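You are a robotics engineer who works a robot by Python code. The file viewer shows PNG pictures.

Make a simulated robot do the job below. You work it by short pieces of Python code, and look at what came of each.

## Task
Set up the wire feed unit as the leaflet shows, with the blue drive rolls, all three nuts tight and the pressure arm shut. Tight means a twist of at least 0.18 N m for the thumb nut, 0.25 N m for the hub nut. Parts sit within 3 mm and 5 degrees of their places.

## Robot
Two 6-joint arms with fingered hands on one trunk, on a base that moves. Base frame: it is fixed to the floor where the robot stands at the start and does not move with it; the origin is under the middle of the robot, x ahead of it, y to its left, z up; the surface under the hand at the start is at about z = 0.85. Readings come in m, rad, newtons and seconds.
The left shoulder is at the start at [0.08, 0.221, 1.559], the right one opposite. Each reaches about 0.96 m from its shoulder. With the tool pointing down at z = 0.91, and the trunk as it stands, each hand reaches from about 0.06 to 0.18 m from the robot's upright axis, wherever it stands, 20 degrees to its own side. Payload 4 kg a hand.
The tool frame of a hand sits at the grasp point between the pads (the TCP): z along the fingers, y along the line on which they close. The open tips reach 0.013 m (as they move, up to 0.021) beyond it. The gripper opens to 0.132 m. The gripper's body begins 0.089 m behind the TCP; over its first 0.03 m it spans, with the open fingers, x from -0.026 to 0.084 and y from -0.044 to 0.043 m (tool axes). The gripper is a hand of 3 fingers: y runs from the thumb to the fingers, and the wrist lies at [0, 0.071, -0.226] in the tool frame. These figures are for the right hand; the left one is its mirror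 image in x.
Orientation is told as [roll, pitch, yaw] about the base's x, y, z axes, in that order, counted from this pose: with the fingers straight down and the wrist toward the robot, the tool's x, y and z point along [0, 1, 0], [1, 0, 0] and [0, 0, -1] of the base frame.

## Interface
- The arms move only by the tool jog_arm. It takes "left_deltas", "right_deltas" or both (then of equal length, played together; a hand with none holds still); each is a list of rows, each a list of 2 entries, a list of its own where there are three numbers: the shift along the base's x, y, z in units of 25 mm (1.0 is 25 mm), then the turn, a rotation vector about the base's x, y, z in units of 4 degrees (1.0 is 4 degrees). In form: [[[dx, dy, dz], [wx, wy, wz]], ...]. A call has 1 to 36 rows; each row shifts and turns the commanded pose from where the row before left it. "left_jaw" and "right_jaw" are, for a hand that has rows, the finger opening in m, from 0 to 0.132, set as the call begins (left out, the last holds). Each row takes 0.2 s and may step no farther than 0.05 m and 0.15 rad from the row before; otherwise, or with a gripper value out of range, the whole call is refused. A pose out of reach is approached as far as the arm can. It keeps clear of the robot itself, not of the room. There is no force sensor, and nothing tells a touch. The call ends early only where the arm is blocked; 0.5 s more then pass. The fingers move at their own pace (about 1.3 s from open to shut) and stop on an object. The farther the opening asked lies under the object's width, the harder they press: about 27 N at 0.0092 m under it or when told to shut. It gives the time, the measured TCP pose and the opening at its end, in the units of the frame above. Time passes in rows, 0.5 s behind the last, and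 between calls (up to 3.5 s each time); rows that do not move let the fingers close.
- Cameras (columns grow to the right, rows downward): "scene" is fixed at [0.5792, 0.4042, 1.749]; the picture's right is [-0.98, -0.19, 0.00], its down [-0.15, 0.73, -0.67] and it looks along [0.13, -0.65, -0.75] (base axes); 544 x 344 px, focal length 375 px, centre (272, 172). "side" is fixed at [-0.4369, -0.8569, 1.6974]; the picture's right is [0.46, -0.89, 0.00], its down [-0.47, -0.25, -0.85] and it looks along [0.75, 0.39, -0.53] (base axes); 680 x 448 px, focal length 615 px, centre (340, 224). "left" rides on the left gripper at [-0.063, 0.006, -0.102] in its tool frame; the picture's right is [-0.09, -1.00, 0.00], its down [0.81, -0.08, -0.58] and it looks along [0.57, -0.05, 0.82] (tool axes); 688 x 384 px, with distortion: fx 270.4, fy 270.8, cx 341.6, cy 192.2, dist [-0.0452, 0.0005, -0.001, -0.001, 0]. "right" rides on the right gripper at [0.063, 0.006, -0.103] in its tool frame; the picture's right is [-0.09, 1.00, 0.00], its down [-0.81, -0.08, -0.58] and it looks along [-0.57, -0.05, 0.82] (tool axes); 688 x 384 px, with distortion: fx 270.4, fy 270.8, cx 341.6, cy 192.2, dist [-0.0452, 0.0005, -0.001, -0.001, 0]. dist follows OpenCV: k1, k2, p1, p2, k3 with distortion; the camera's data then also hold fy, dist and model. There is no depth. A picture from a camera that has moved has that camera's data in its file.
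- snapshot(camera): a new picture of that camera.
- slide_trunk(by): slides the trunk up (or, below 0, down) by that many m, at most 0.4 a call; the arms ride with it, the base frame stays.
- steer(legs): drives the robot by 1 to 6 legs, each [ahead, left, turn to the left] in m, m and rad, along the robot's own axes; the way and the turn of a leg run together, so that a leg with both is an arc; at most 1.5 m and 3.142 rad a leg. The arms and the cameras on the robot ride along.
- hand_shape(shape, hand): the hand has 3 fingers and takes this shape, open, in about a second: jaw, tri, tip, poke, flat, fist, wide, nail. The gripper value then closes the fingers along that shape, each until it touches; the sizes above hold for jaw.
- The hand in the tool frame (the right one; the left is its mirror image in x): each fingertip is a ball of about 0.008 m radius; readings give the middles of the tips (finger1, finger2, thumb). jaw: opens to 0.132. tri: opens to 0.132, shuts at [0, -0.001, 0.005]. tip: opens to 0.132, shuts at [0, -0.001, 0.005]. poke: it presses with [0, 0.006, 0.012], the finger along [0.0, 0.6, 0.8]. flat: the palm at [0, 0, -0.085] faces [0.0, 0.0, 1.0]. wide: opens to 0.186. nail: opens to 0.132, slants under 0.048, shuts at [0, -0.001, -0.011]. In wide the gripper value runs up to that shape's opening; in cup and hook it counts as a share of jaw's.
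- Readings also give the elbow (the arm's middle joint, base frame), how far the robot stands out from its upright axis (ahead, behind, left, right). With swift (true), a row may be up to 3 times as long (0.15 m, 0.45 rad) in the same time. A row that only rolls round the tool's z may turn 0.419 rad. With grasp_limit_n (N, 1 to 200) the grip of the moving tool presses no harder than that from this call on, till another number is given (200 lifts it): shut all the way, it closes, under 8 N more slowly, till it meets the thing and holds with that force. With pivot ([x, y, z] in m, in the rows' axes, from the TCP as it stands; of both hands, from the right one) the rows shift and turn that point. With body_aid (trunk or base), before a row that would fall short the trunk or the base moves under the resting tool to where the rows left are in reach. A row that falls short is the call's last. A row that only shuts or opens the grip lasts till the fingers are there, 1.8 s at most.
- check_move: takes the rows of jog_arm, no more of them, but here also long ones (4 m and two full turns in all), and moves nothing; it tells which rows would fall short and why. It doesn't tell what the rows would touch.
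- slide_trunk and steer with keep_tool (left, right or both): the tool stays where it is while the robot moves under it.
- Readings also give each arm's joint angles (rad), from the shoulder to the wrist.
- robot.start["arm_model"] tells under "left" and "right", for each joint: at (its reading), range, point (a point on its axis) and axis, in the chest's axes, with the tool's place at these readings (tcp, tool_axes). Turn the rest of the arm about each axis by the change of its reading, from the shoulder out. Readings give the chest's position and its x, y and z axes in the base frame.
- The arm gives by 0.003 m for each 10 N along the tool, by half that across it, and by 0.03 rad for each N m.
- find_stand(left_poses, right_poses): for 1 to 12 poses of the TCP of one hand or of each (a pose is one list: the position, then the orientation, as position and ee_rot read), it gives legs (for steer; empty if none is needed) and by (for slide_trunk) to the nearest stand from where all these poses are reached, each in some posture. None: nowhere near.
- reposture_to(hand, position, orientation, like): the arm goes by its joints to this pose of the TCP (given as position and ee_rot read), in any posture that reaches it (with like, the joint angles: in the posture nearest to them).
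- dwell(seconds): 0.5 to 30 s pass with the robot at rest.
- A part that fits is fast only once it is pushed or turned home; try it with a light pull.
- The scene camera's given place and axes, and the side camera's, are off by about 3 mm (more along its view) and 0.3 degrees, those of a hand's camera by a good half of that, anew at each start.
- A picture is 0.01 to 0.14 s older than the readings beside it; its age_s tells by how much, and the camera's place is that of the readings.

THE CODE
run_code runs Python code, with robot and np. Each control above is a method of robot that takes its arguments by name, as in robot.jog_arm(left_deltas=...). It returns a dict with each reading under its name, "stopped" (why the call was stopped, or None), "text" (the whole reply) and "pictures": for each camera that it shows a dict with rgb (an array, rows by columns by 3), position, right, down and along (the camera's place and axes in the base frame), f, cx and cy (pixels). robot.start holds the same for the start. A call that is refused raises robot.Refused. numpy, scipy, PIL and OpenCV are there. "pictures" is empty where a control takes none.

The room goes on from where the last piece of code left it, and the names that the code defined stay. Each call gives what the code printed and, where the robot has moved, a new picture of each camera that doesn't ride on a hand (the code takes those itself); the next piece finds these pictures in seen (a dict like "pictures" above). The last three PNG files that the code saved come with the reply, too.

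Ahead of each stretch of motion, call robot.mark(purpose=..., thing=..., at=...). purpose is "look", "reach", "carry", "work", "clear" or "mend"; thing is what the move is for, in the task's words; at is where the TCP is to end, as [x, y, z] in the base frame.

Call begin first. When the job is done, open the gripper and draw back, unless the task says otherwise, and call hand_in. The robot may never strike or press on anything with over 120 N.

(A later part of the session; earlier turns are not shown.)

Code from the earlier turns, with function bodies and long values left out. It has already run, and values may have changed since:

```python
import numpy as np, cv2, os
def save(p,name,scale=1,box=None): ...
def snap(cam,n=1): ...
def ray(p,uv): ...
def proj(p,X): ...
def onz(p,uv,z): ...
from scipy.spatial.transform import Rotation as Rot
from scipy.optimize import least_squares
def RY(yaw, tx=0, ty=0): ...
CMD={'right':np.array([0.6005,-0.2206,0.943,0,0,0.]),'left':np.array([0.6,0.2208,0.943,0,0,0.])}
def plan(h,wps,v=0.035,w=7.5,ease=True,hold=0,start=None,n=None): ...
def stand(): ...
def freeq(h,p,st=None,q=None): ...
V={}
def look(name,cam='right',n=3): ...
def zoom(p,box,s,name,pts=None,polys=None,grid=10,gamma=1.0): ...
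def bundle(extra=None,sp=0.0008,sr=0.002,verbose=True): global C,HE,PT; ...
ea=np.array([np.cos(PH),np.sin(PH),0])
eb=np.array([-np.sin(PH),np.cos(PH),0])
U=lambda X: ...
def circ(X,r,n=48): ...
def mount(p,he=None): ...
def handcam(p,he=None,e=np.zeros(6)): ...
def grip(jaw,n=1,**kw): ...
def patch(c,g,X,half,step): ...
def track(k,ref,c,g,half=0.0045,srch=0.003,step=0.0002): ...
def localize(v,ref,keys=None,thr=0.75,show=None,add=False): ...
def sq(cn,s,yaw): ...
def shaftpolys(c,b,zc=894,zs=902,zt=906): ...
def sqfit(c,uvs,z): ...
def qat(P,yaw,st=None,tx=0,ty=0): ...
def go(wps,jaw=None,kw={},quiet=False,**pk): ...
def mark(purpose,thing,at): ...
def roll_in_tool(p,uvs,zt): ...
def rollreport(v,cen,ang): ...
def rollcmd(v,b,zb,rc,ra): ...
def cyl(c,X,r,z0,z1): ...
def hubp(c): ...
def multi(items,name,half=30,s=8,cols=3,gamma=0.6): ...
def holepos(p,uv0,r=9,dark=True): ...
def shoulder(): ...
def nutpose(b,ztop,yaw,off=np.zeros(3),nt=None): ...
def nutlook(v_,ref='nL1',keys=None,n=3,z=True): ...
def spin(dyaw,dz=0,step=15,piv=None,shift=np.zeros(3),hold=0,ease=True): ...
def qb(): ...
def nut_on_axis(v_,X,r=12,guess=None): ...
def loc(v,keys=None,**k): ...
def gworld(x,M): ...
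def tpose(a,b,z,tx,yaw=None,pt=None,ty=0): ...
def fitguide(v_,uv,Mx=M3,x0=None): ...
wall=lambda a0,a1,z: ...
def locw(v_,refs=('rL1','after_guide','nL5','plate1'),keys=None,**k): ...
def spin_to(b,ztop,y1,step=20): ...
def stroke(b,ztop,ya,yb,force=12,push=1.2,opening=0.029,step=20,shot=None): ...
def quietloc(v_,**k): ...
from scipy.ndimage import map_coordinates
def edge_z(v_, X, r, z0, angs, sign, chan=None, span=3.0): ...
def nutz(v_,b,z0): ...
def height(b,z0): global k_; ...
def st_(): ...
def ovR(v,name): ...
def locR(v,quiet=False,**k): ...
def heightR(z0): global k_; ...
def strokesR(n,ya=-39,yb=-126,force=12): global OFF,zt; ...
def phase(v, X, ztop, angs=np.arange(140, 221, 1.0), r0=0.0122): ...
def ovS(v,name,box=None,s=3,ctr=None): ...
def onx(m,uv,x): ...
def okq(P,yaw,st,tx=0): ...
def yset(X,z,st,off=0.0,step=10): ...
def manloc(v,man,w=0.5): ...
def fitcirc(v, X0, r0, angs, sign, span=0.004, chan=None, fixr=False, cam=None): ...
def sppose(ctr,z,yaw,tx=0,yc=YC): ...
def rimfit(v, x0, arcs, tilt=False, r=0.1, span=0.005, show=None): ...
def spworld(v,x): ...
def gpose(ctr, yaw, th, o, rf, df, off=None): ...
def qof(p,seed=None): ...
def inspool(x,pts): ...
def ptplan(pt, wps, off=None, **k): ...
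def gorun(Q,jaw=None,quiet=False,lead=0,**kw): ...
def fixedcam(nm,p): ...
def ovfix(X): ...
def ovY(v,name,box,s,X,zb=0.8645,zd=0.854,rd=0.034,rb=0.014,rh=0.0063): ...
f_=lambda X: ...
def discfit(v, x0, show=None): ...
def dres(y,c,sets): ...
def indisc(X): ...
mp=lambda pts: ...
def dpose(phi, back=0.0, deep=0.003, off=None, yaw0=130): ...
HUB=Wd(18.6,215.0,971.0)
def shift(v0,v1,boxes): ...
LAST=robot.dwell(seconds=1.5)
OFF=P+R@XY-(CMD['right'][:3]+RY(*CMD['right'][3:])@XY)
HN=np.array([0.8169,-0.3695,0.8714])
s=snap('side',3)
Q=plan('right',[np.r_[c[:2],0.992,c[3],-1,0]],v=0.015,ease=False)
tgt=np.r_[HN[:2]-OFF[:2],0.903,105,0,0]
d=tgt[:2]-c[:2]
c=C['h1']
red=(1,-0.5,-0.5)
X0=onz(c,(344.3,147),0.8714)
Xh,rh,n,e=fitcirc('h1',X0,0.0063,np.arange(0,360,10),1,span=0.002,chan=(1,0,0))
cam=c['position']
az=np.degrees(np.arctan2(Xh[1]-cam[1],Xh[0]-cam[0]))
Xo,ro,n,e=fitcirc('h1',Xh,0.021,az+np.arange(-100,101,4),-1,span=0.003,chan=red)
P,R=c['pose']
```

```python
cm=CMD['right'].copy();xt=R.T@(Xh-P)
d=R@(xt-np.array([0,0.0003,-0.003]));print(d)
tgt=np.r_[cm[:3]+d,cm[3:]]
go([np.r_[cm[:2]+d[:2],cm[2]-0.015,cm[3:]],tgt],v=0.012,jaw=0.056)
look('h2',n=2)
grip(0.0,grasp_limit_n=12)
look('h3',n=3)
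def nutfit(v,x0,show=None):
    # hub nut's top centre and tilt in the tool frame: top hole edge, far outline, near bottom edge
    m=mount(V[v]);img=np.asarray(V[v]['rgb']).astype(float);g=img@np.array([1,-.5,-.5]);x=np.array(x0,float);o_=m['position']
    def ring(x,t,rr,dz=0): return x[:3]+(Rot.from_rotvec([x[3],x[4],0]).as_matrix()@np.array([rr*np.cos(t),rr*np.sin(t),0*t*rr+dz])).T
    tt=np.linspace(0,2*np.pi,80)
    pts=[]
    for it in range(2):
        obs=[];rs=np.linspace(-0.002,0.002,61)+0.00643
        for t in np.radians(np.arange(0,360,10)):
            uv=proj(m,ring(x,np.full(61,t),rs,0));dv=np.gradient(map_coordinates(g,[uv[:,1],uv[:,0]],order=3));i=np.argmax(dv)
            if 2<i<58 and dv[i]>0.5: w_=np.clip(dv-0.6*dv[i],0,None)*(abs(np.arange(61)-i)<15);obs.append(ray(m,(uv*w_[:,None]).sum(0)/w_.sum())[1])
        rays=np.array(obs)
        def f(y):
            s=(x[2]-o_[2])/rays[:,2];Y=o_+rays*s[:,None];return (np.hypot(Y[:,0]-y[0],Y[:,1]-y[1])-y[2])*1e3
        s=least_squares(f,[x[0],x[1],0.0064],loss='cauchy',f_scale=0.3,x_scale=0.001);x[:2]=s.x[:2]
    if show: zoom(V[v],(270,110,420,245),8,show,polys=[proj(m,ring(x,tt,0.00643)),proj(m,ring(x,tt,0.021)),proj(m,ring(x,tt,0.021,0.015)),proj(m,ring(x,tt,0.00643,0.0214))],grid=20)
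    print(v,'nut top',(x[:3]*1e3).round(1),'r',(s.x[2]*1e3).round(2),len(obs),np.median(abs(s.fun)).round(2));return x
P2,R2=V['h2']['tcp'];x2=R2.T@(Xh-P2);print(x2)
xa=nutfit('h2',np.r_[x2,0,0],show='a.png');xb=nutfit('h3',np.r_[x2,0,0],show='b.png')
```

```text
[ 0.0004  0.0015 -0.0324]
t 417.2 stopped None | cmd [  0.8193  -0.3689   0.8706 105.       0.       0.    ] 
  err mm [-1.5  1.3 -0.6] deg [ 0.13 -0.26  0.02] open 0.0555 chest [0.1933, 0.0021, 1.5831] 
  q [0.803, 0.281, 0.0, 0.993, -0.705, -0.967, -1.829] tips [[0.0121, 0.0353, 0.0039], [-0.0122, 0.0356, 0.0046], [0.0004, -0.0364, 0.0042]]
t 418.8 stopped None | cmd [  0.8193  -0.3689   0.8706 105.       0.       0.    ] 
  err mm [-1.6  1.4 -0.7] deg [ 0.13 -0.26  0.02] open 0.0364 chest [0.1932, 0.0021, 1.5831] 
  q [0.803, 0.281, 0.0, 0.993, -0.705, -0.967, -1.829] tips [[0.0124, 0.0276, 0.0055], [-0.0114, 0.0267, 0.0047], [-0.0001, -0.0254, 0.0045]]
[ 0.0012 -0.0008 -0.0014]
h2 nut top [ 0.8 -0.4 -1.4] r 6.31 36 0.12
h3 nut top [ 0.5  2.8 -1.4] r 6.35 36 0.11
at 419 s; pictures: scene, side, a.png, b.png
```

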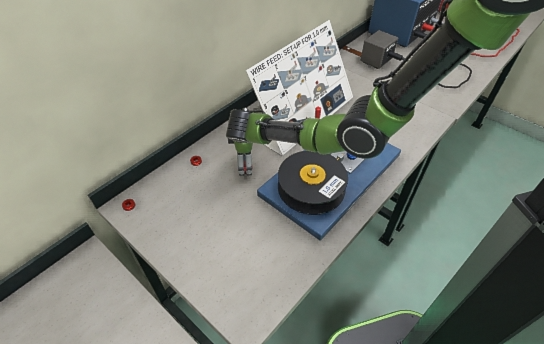

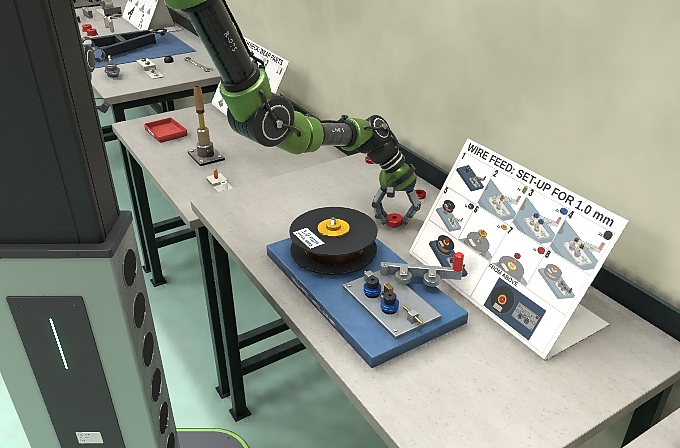

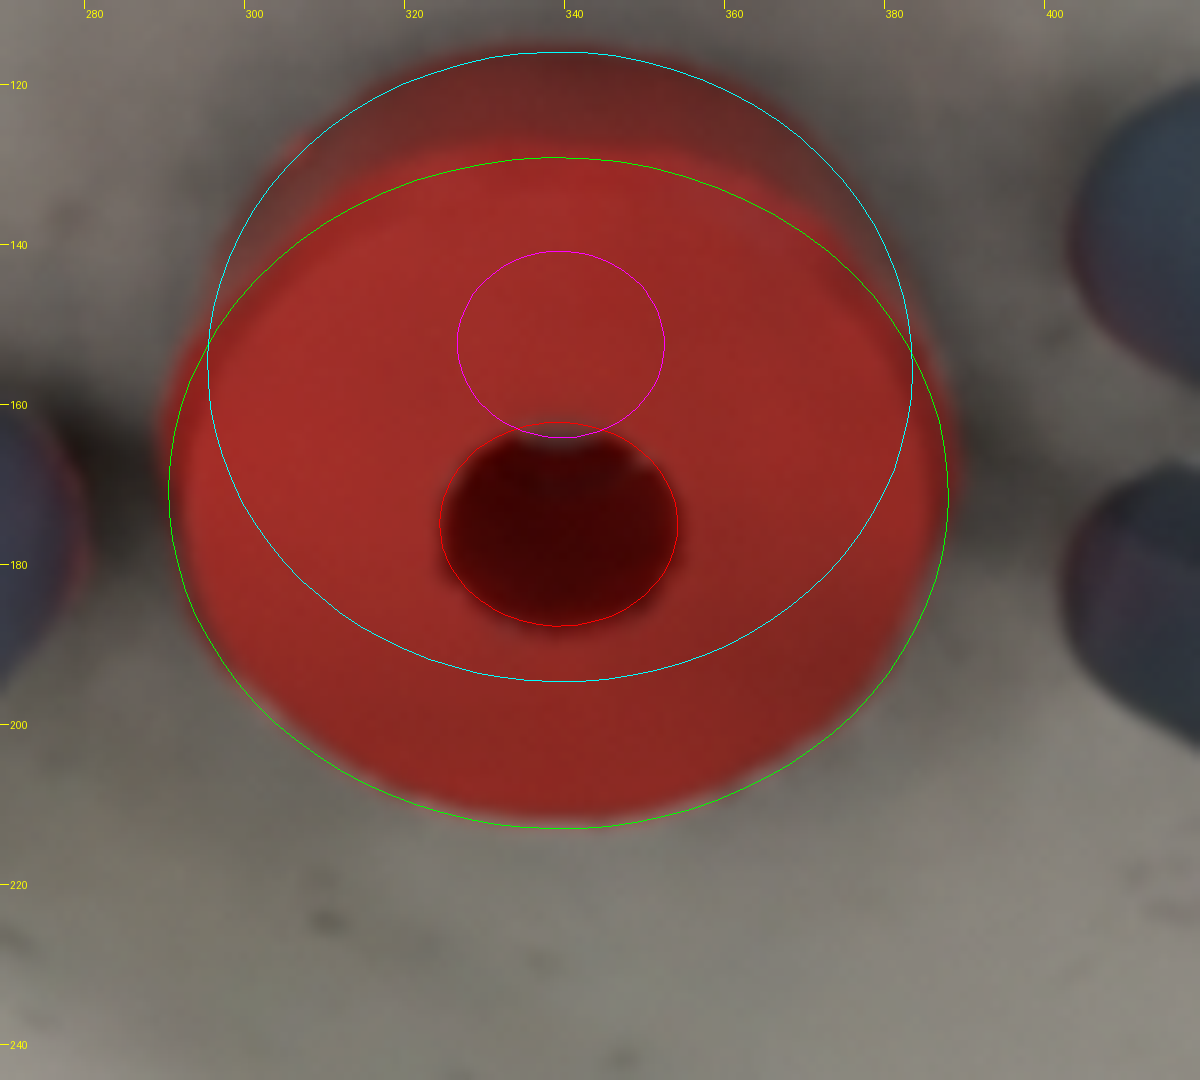

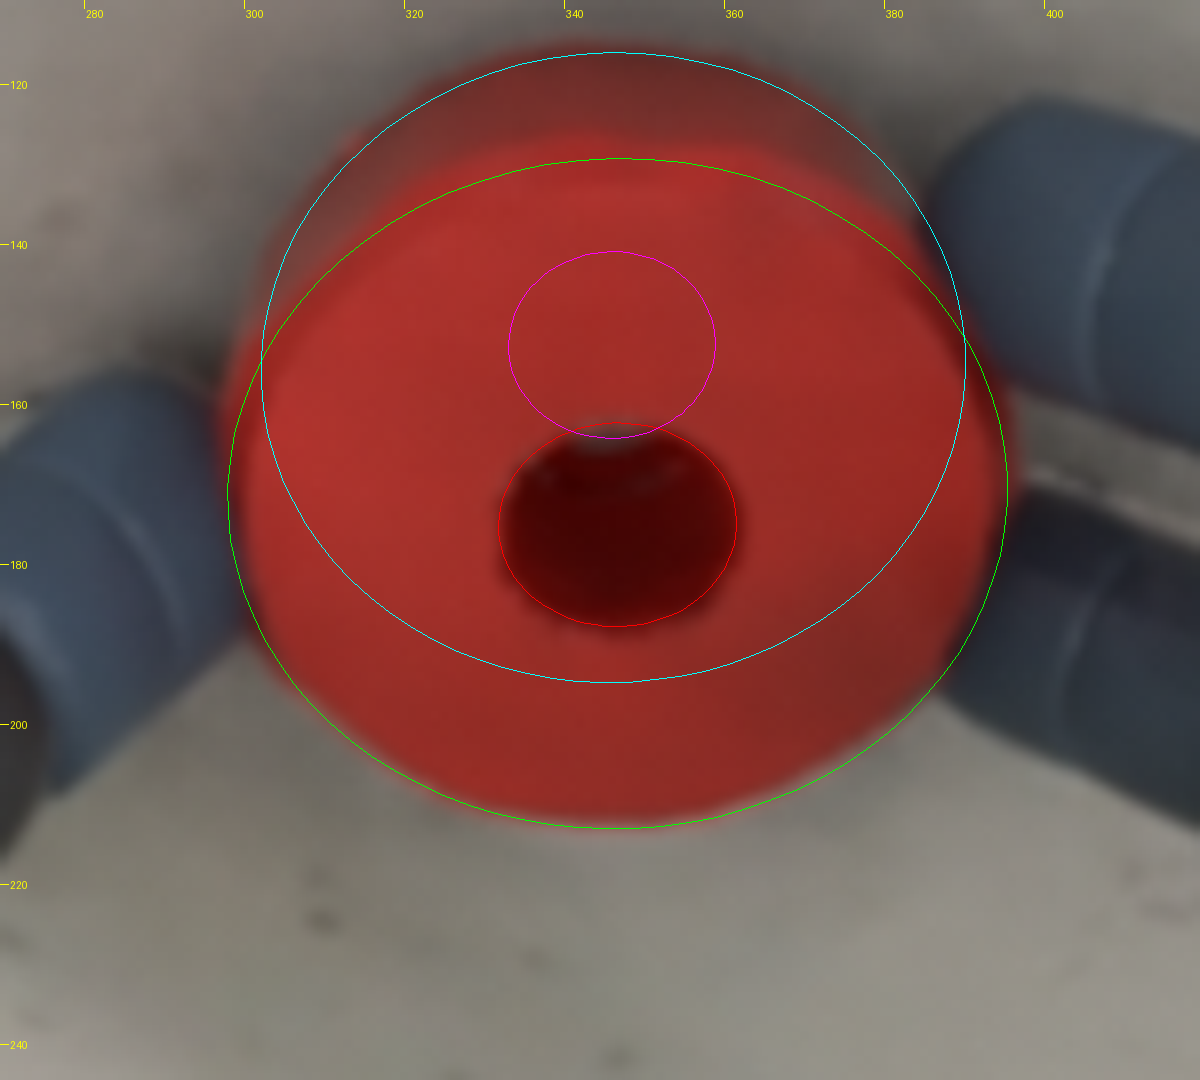

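```python
c=CMD['right'].copy();HT=xb[:3].copy()
mark('carry','hub nut',[HUB[0],HUB[1],0.99])
e=np.r_[HUB[:2]-OFF[:2]-(RY(137)@HT)[:2],0.999,137,0,0];d=e[:2]-c[:2]
go([np.r_[c[:2],0.895,105,0,0],np.r_[c[:2]+0.1*d,0.96,110,0,0],np.r_[c[:2]+0.45*d,1.005,122,0,0],np.r_[c[:2]+0.9*d,1.006,135,0,0],e],v=0.032)
look('h4',n=3)
xc=nutfit('h4',xb,show='a.png');save(V['h4'],'b.png',2)
localize('h0','y18',['lab1','lab2','h_lfBL','h_baFL'],thr=0.7)
localize('h4','y18',['lab1','lab2','h_lfBL','h_baFL'],thr=0.7)
```

```text
t 422.0 stopped None | cmd [  0.6039  -0.3064   0.999  137.       0.       0.    ] 
  err mm [-2.7 -0.1  0.4] deg [ 0.33 -0.15 -0.06] open 0.0361 chest [0.191, 0.0039, 1.5839] 
  q [0.993, -0.459, 0.0, 2.126, -0.176, -0.99, -2.855] tips [[0.0126, 0.0273, 0.0053], [-0.0114, 0.0267, 0.0047], [-0.0001, -0.0254, 0.0045]]
h4 nut top [ 0.4  2.4 -1.4] r 6.28 36 0.11
h0 {'lab2': (1.0, 0.3), 'h_lfBL': (0.7, 0.1), 'h_baFL': (0.99, 0.5)}
  true-cmd mm [-2.   1.4 -0.2] deg [ 0.22 -0.47 -0.19] corr [-0.1  0.5 -0.6]
h4 {'lab2': (0.99, 0.1), 'h_lfBL': (0.74, 0.1)}
  true-cmd mm [-3.3  0.4  1.1] deg [ 0.29 -0.08 -0.07] corr [-0.6 -0.1  1. ]
at 422 s; pictures: scene, side, a.png, b.png
```

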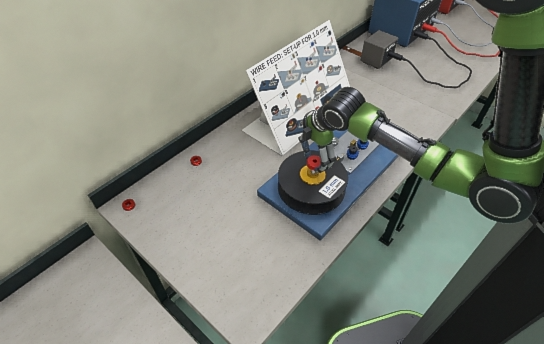

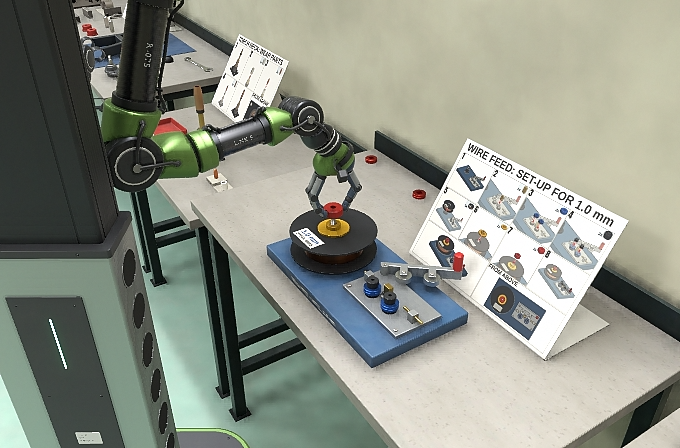

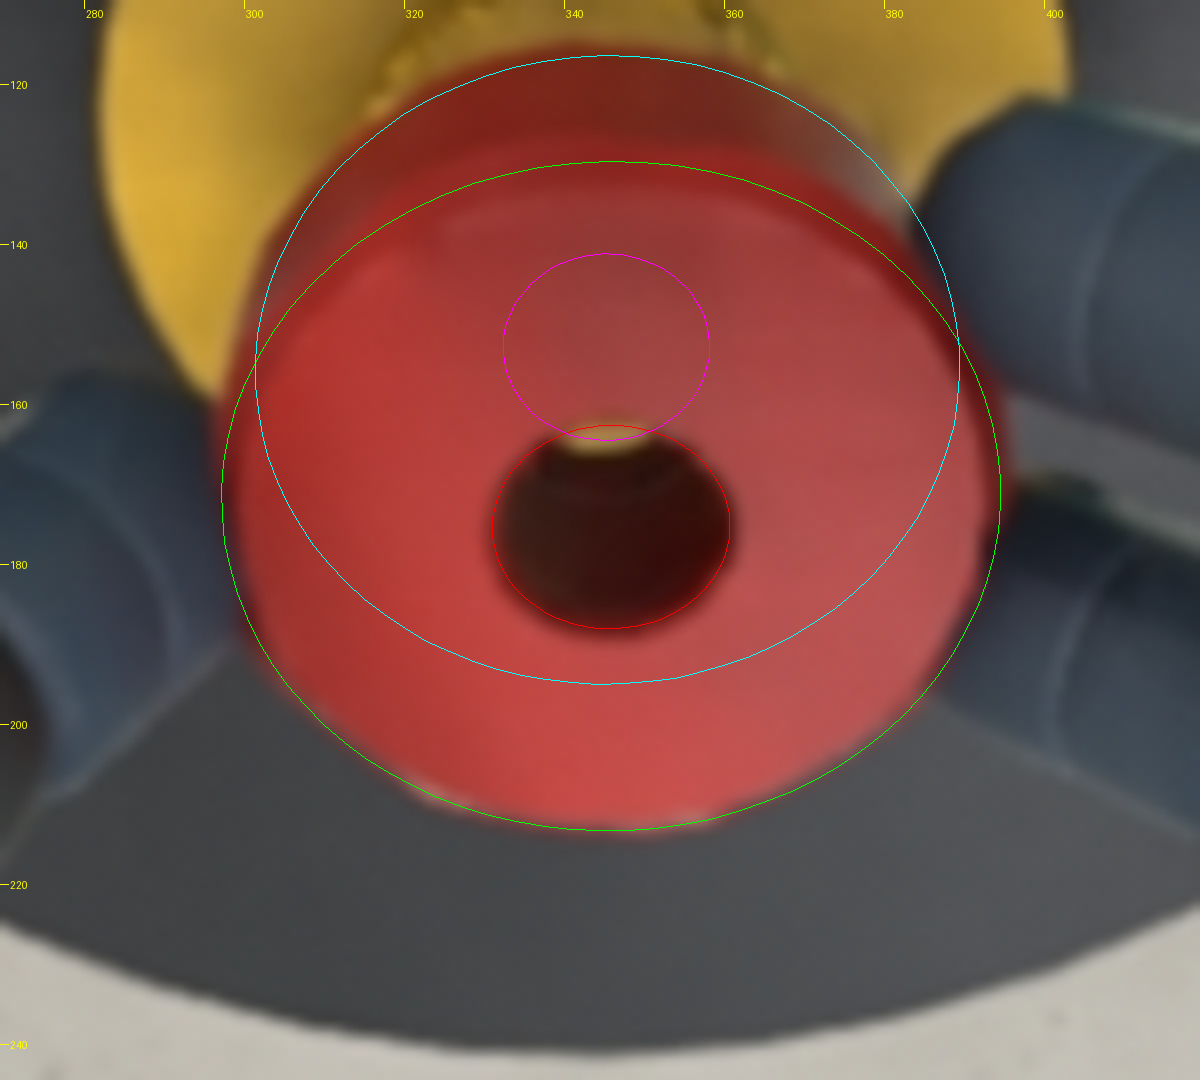

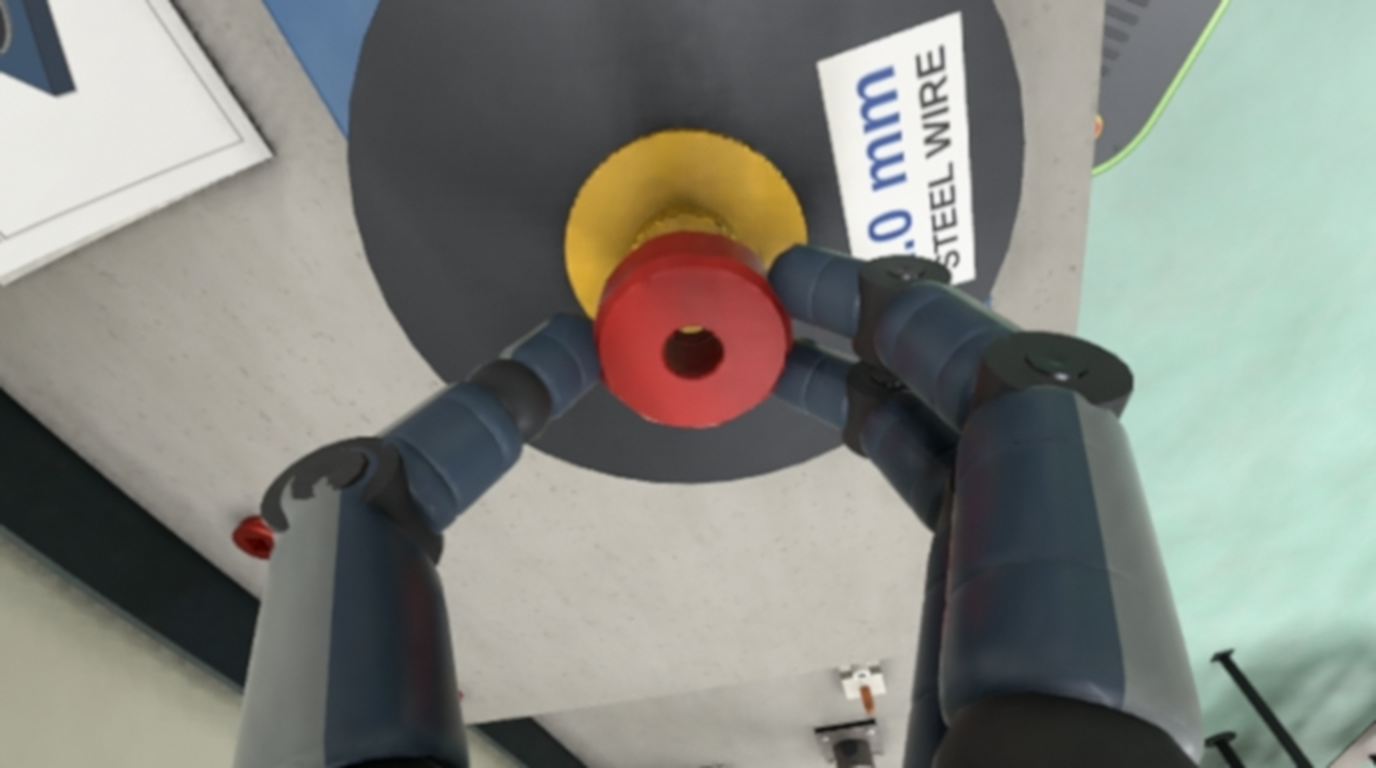

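```python
def azi(v,X): 
    cam=C[v]['position'];return np.degrees(np.arctan2(X[1]-cam[1],X[0]-cam[0]))
def hubrefs(v,arc=100):
    az=azi(v,HUB);out=[]
    Xd,rd,n,e=fitcirc(v,np.r_[HUB[:2],0.9468],0.0361,az+180+np.arange(-arc,arc+1,4),-1,span=0.003,chan=(1,0,-1));print(v,'disc',U(Xd).round(2),(rd*1e3).round(2),n,e.round(2))
    Xs,rs,n,e=fitcirc(v,np.r_[HUB[:2],0.9428],0.100,az+np.r_[-22:30:2,60:115:2,-125:-85:2],1,span=0.004);print(v,'spool',U(Xs).round(2),(rs*1e3).round(2),n,e.round(2))
    return Xd,Xs
d0,s0=hubrefs('h0');d4,s4=hubrefs('h4',80)
az=azi('h0',HUB)
Xs,rs,n,e=fitcirc('h0',HUB,0.0056,az+np.arange(-100,101,8),1,span=0.002,chan=(1,0,-1));print('stud',U(Xs).round(2),rs,n,e)
P,R=C['h4']['pose'];print('nut top',U(P+R@xc[:3]),'bottom',U(P+R@(xc[:3]+[0,0,0.0214])))
zoom(V['h0'],(305,100,380,175),14,'a.png',polys=[proj(C['h0'],circ(HUB,0.0052)),proj(C['h0'],circ(HUB-[0,0,0.0008],0.006)),proj(C['h0'],circ(np.r_[d0[:2],0.957],0.0065)),proj(C['h0'],circ(np.r_[d0[:2],0.957],0.016))])
```

```text
h0 disc [ 19.36 214.98 946.8 ] 36.23 51 0.06
h0 spool [ 18.67 214.32 942.8 ] 99.49 72 0.08
h4 disc [ 19.34 214.72 946.8 ] 36.19 41 0.05
h4 spool [ 18.78 214.05 942.8 ] 99.6 73 0.11
stud [ 18.14 214.56 971.  ] 0.005590533269884945 26 0.09164303536554141
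nut top [  18.009   213.9673 1001.5099] bottom [ 17.9793 214.0747 980.1101]
at 422 s; pictures: a.png
```

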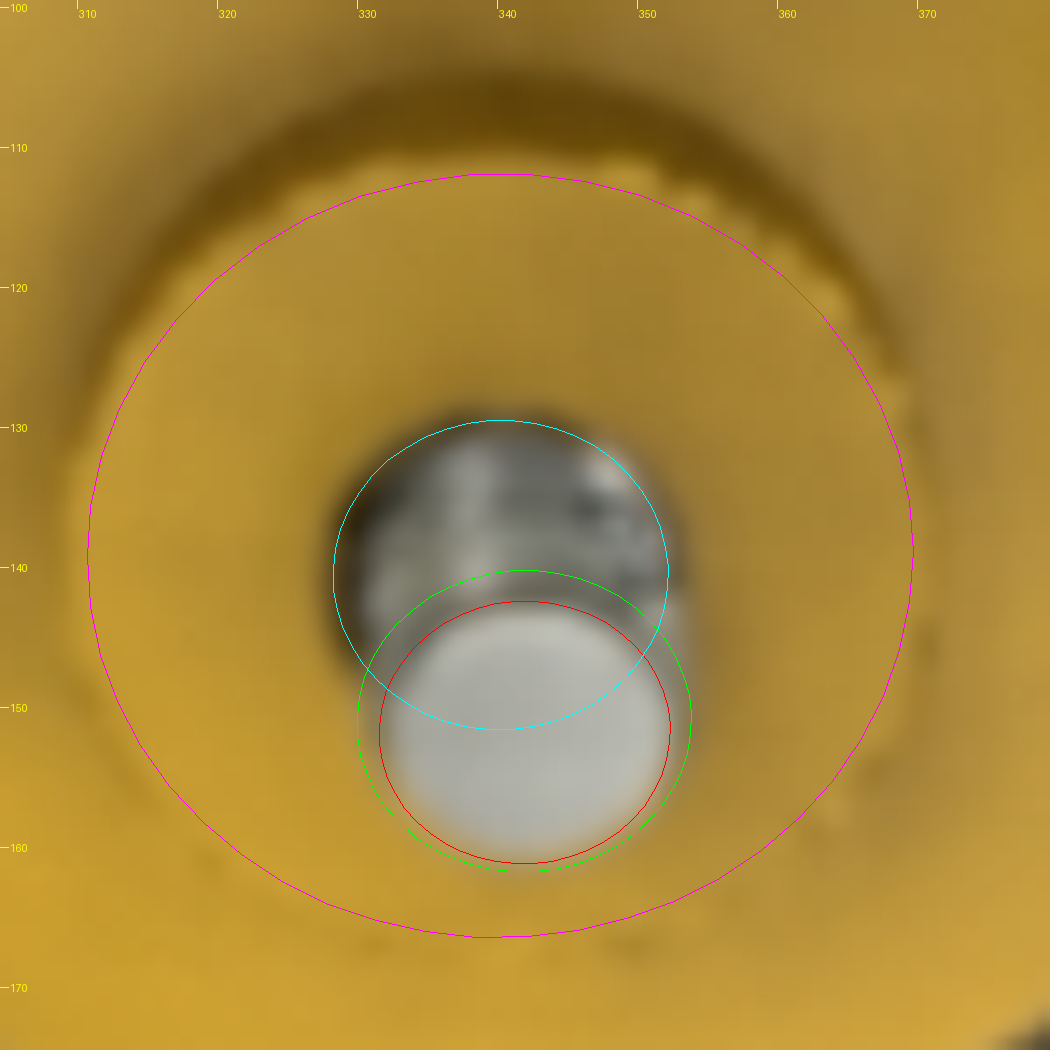

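```python
c=CMD['right'].copy();d=(0.6*ea+0.6*eb)*1e-3;HT=xc[:3].copy()
go([np.r_[c[:3]+d+[0,0,-0.006],c[3:]],np.r_[c[:3]+d+[0,0,-0.0125],c[3:]]],v=0.003)
look('h5',n=3)
x5=nutfit('h5',xc,show='a.png')
P,R=localize('h5','y18',['lab2','h_lfBL','h_baFL'],thr=0.7);hubrefs('h5',70)
print('nut top',U(P+R@x5[:3]))
```

```text
t 423.6 stopped None | cmd [  0.6047  -0.3062   0.9865 137.       0.       0.    ] 
  err mm [-3.  -0.7  0.8] deg [ 0.32  0.01 -0.06] open 0.0359 chest [0.1911, 0.0039, 1.5839] 
  q [0.99, -0.454, 0.0, 2.086, -0.183, -0.956, -2.843] tips [[0.0126, 0.0273, 0.0053], [-0.0114, 0.0267, 0.0047], [-0.0001, -0.0254, 0.0045]]
h5 nut top [ 0.4  2.5 -1.4] r 6.3 36 0.08
h5 {'lab2': (0.99, 0.1), 'h_lfBL': (0.73, 0.0)}
  true-cmd mm [-3.1  0.4  0.2] deg [ 0.35 -0.01 -0.08] corr [0.4 0.6 0.4]
h5 disc [ 19.28 214.56 946.8 ] 36.02 36 0.06
h5 spool [ 18.79 214.19 942.8 ] 99.6 72 0.09
nut top [ 18.7141 214.7212 988.1376]
at 424 s; pictures: scene, side, a.png
```

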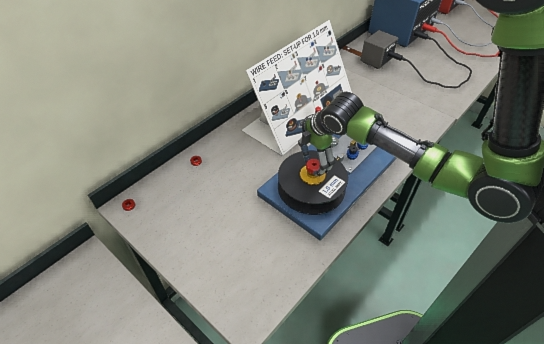

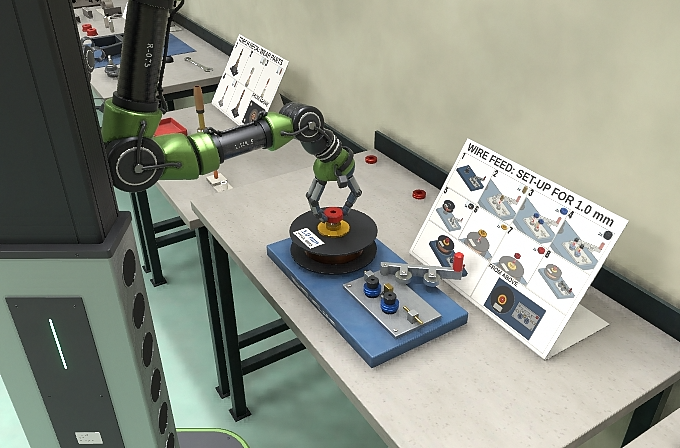

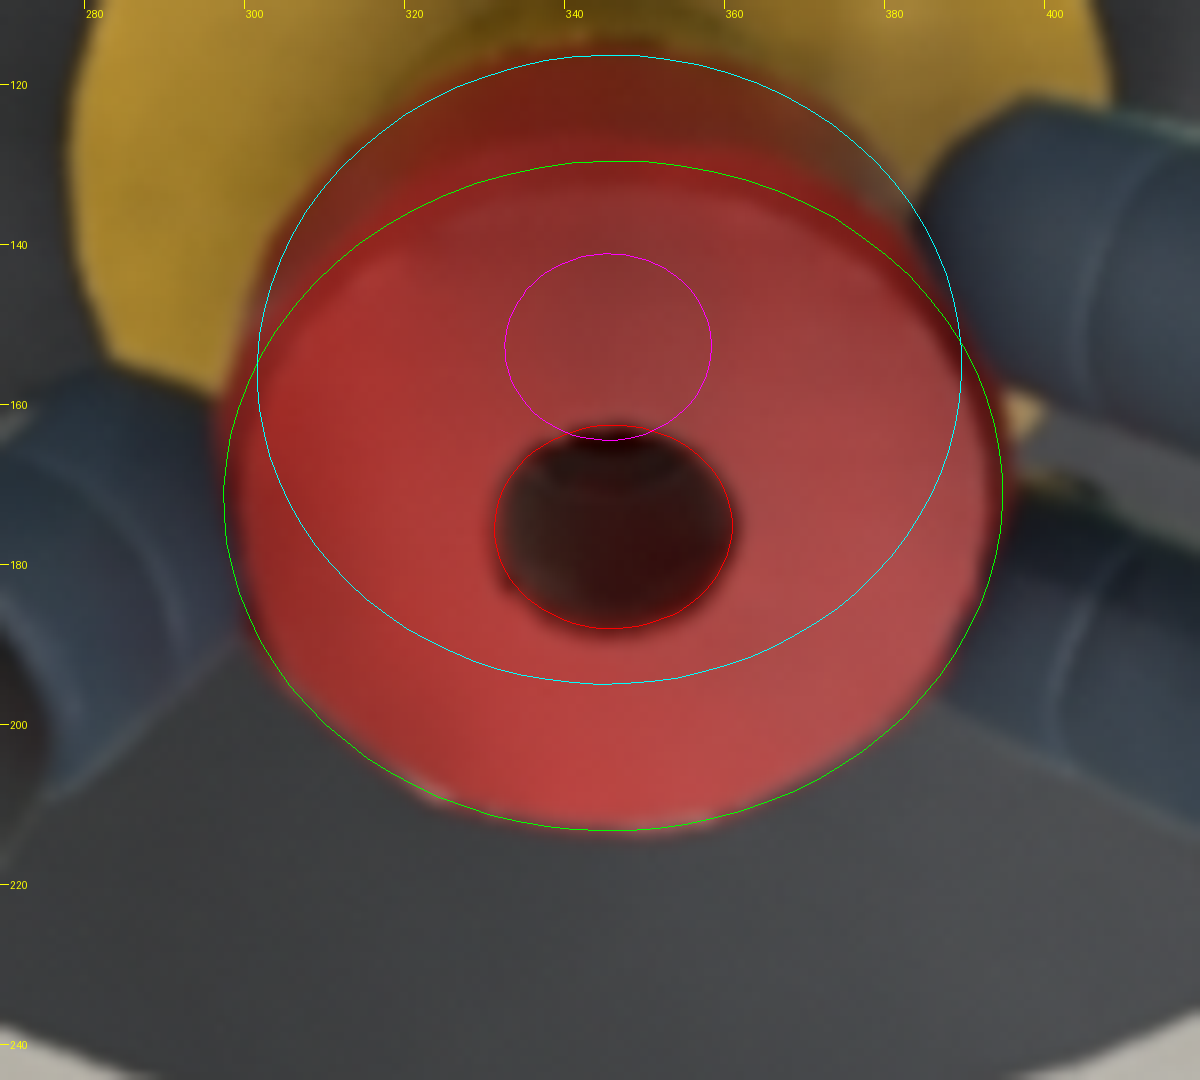

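```python
c=CMD['right'].copy()
go([np.r_[c[:3]+[0,0,-0.005],c[3:]]],v=0.0025)
look('h6',n=3)
x6=nutfit('h6',xc,show='a.png')
P,R=localize('h6','y18',['lab2','h_lfBL','h_baFL'],thr=0.7);hubrefs('h6',70)
print('nut top',U(P+R@x6[:3]))
```

```text
t 424.4 stopped None | cmd [  0.6047  -0.3062   0.9815 137.       0.       0.    ] 
  err mm [-3.6  0.6  2.5] deg [ 0.41 -0.07 -0.06] open 0.0359 chest [0.1922, 0.0045, 1.5841] 
  q [0.991, -0.454, 0.0, 2.077, -0.183, -0.949, -2.843] tips [[0.0126, 0.0273, 0.0053], [-0.0114, 0.0267, 0.0047], [-0.0001, -0.0254, 0.0045]]
h6 nut top [ 0.1  2.4 -1.4] r 6.29 36 0.05
h6 {'lab2': (0.98, 0.1), 'h_lfBL': (0.73, 0.1)}
  true-cmd mm [-3.2  0.7  3.1] deg [ 0.38 -0.02 -0.1 ] corr [-0.4 -0.1  0.4]
h6 disc [ 19.37 214.6  946.8 ] 36.05 36 0.06
h6 spool [ 18.86 214.23 942.8 ] 99.57 73 0.09
nut top [ 18.6336 215.1425 986.0526]
at 424 s; pictures: scene, side, a.png
```

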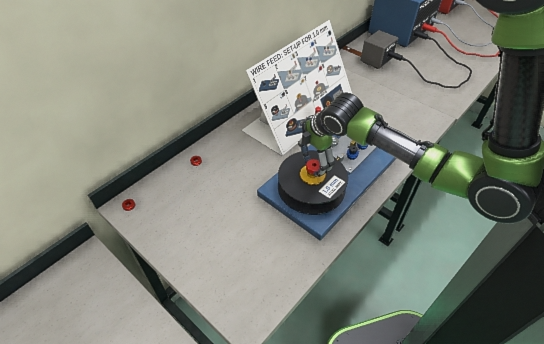

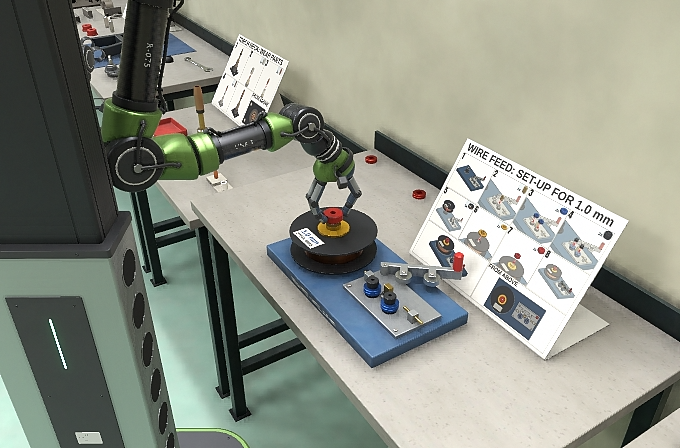

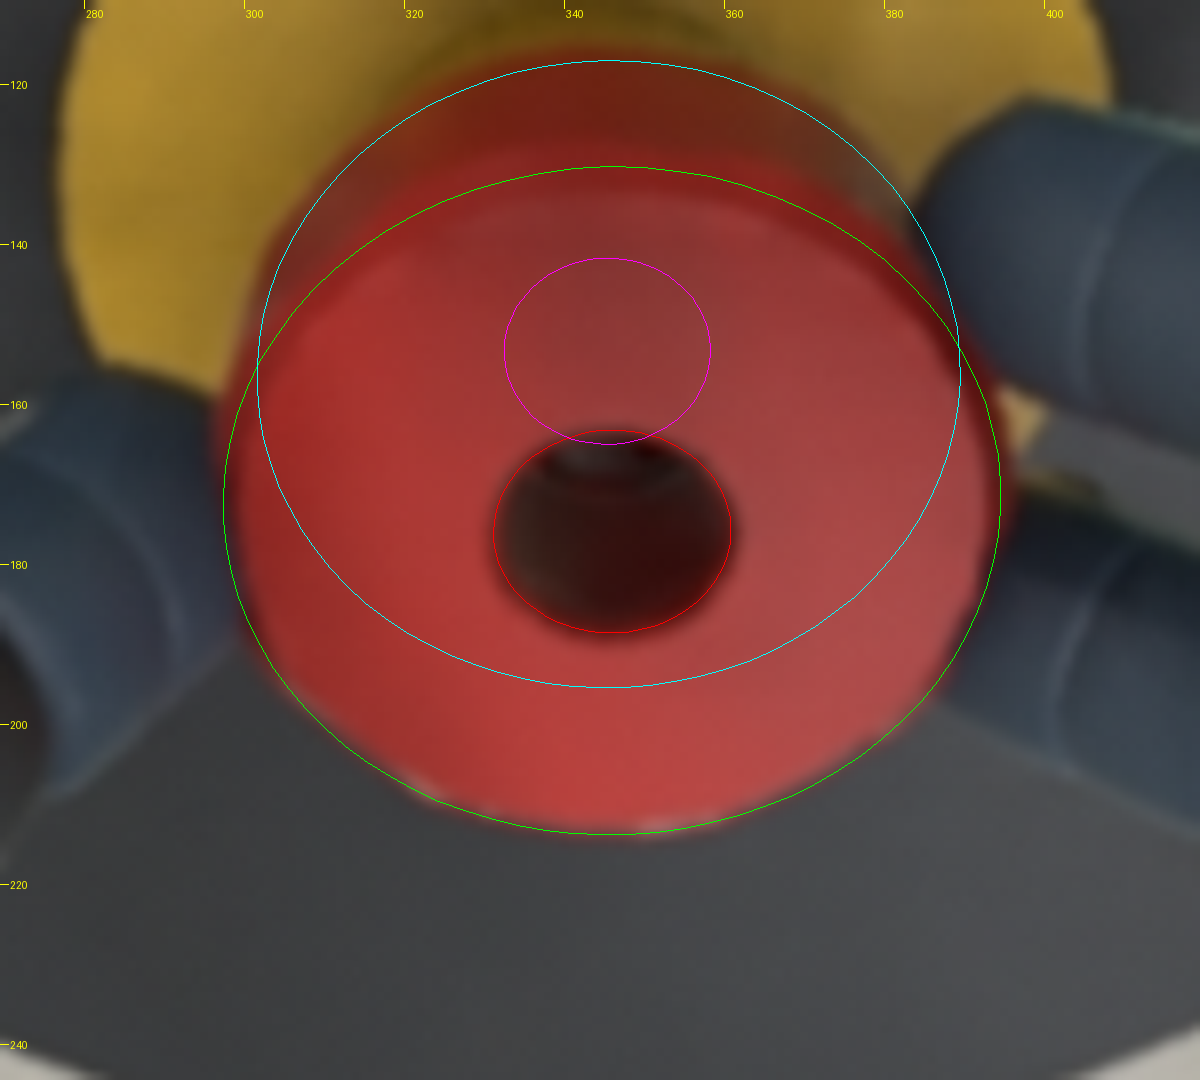

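```python
st=stand();print(st)
for tx in (0,-4,-8,-12):
    q=np.array(LAST['right_joint angles']);o=[]
    for y in range(140,-201,-20):
        Rr=RY(y,tx,0);p=np.r_[HUB[:2],0.984]-Rr@HT
        q,e=freeq('right',np.r_[p,y,tx,0],st,q);o.append((y,round(q[5],2),round(q[6],2)))
    print(tx,o)
sh=np.array([st[0],st[1]])+Rot.from_euler('z',st[2]).as_matrix()[:2,:2]@np.array([0.08,-0.221]);dirn=(HUB[:2]-sh)/np.linalg.norm(HUB[:2]-sh)
for back in (0.05,0.1,0.15,0.2,0.25,0.3,0.35):
    s2=(st[0]-dirn[0]*back,st[1]-dirn[1]*back,st[2],st[3]);print(back,yset(HUB,0.982,s2))
```

```text
(0.1888, 0.0026, 0.479, 1.5841)
0 [(140, np.float64(-0.93), np.float64(-2.91)), (120, np.float64(-1.07), np.float64(-2.41)), (100, np.float64(-1.3), np.float64(-2.03)), (80, np.float64(-1.55), np.float64(-1.73)), (60, np.float64(-1.78), np.float64(-1.48)), (40, np.float64(-1.98), np.float64(-1.22)), (20, np.float64(-2.16), np.float64(-0.94)), (0, np.float64(-2.29), np.float64(-0.62)), (-20, np.float64(-2.37), np.float64(-0.25)), (-40, np.float64(-2.38), np.float64(0.16)), (-60, np.float64(-2.31), np.float64(0.54)), (-80, np.float64(-2.19), np.float64(0.88)), (-100, np.float64(-2.03), np.float64(1.16)), (-120, np.float64(-1.83), np.float64(1.42)), (-140, np.float64(-1.6), np.float64(1.68)), (-160, np.float64(-1.35), np.float64(1.96)), (-180, np.float64(-1.12), np.float64(2.32)), (-200, np.float64(-0.95), np.float64(2.8))]
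-4 [(140, np.float64(-1.02), np.float64(-2.94)), (120, np.float64(-1.13), np.float64(-2.48)), (100, np.float64(-1.32), np.float64(-2.1)), (80, np.float64(-1.53), np.float64(-1.79)), (60, np.float64(-1.75), np.float64(-1.51)), (40, np.float64(-1.94), np.float64(-1.24)), (20, np.float64(-2.11), np.float64(-0.95)), (0, np.float64(-2.24), np.float64(-0.62)), (-20, np.float64(-2.31), np.float64(-0.24)), (-40, np.float64(-2.32), np.float64(0.15)), (-60, np.float64(-2.26), np.float64(0.54)), (-80, np.float64(-2.14), np.float64(0.88)), (-100, np.float64(-1.98), np.float64(1.18)), (-120, np.float64(-1.79), np.float64(1.45)), (-140, np.float64(-1.58), np.float64(1.73)), (-160, np.float64(-1.36), np.float64(2.03)), (-180, np.float64(-1.17), np.float64(2.39)), (-200, np.float64(-1.04), np.float64(2.84))]
-8 [(140, np.float64(-1.11), np.float64(-2.97)), (120, np.float64(-1.2), np.float64(-2.54)), (100, np.float64(-1.35), np.float64(-2.17)), (80, np.float64(-1.53), np.float64(-1.85)), (60, np.float64(-1.72), np.float64(-1.56)), (40, np.float64(-1.9), np.float64(-1.26)), (20, np.float64(-2.06), np.float64(-0.96)), (0, np.float64(-2.18), np.float64(-0.62)), (-20, np.float64(-2.25), np.float64(-0.24)), (-40, np.float64(-2.26), np.float64(0.15)), (-60, np.float64(-2.2), np.float64(0.54)), (-80, np.float64(-2.09), np.float64(0.88)), (-100, np.float64(-1.94), np.float64(1.2)), (-120, np.float64(-1.76), np.float64(1.49)), (-140, np.float64(-1.57), np.float64(1.78)), (-160, np.float64(-1.38), np.float64(2.1)), (-180, np.float64(-1.22), np.float64(2.46)), (-200, np.float64(-1.12), np.float64(2.87))]
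-12 [(140, np.float64(-1.2), np.float64(-2.98)), (120, np.float64(-1.26), np.float64(-2.59)), (100, np.float64(-1.38), np.float64(-2.24)), (80, np.float64(-1.53), np.float64(-1.91)), (60, np.float64(-1.7), np.float64(-1.6)), (40, np.float64(-1.86), np.float64(-1.29)), (20, np.float64(-2.0), np.float64(-0.97)), (0, np.float64(-2.12), np.float64(-0.62)), (-20, np.float64(-2.18), np.float64(-0.24)), (-40, np.float64(-2.19), np.float64(0.15)), (-60, np.float64(-2.13), np.float64(0.54)), (-80, np.float64(-2.03), np.float64(0.89)), (-100, np.float64(-1.89), np.float64(1.22)), (-120, np.float64(-1.73), np.float64(1.53)), (-140, np.float64(-1.57), np.float64(1.84)), (-160, np.float64(-1.41), np.float64(2.16)), (-180, np.float64(-1.28), np.float64(2.52)), (-200, np.float64(-1.21), np.float64(2.9))]
0.05 [[-200, -110], [40, 140]]
0.1 [[-200, -110], [40, 140]]
0.15 [[-200, -100], [40, 140]]
0.2 [[-200, -90], [30, 140]]
0.25 [[-200, -70], [0, 140]]
0.3 [[-200, -100], [40, 140]]
0.35 [[-200, -140], [80, 140]]
at 424 s; pictures: none, as the robot has not moved
```

```python
mark('work','hub nut',[HUB[0],HUB[1],0.978])
OFFH=np.array([-0.0024,0.0009,0.0002])
c=CMD['right'].copy();A0=c[:3]+RY(*c[3:])@HT;A1=np.r_[HUB[:2]-OFFH[:2],A0[2]+0.0003]
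print((A1-A0)*1e3)
Q=spin(42-c[3],0,step=14,piv=HT,shift=A1-A0)
gorun(Q);st_()
look('h7',n=3)
x7=nutfit('h7',xc,show='a.png');save(V['h7'],'b.png',2)
```

```text
[-0.7356 -0.0875  0.3   ]
t 426.4 stopped None | cmd [ 0.6004 -0.3068  0.9818 42.      0.      0.    ] 
  err mm [-2.1 -0.1  1.1] deg [-0.31 -0.43  0.17] open 0.036 chest [0.1924, 0.0047, 1.584] 
  q [0.829, -0.211, 0.0, 1.895, -0.66, -1.957, -1.25] tips [[0.0126, 0.0273, 0.0053], [-0.0114, 0.0267, 0.0047], [-0.0001, -0.0254, 0.0045]]
yaw 42.0 rot err [-0.31 -0.43  0.17] open 0.036 err [-2.1 -0.1  1.1] [[0.0126, 0.0273, 0.0053], [-0.0114, 0.0267, 0.0047], [-0.0001, -0.0254, 0.0045]] [0.829, -0.211, 0.0, 1.895, -0.66, -1.957, -1.25] None
h7 nut top [-0.   2.4 -1.4] r 6.43 36 0.12
at 426 s; pictures: scene, side, a.png, b.png
```

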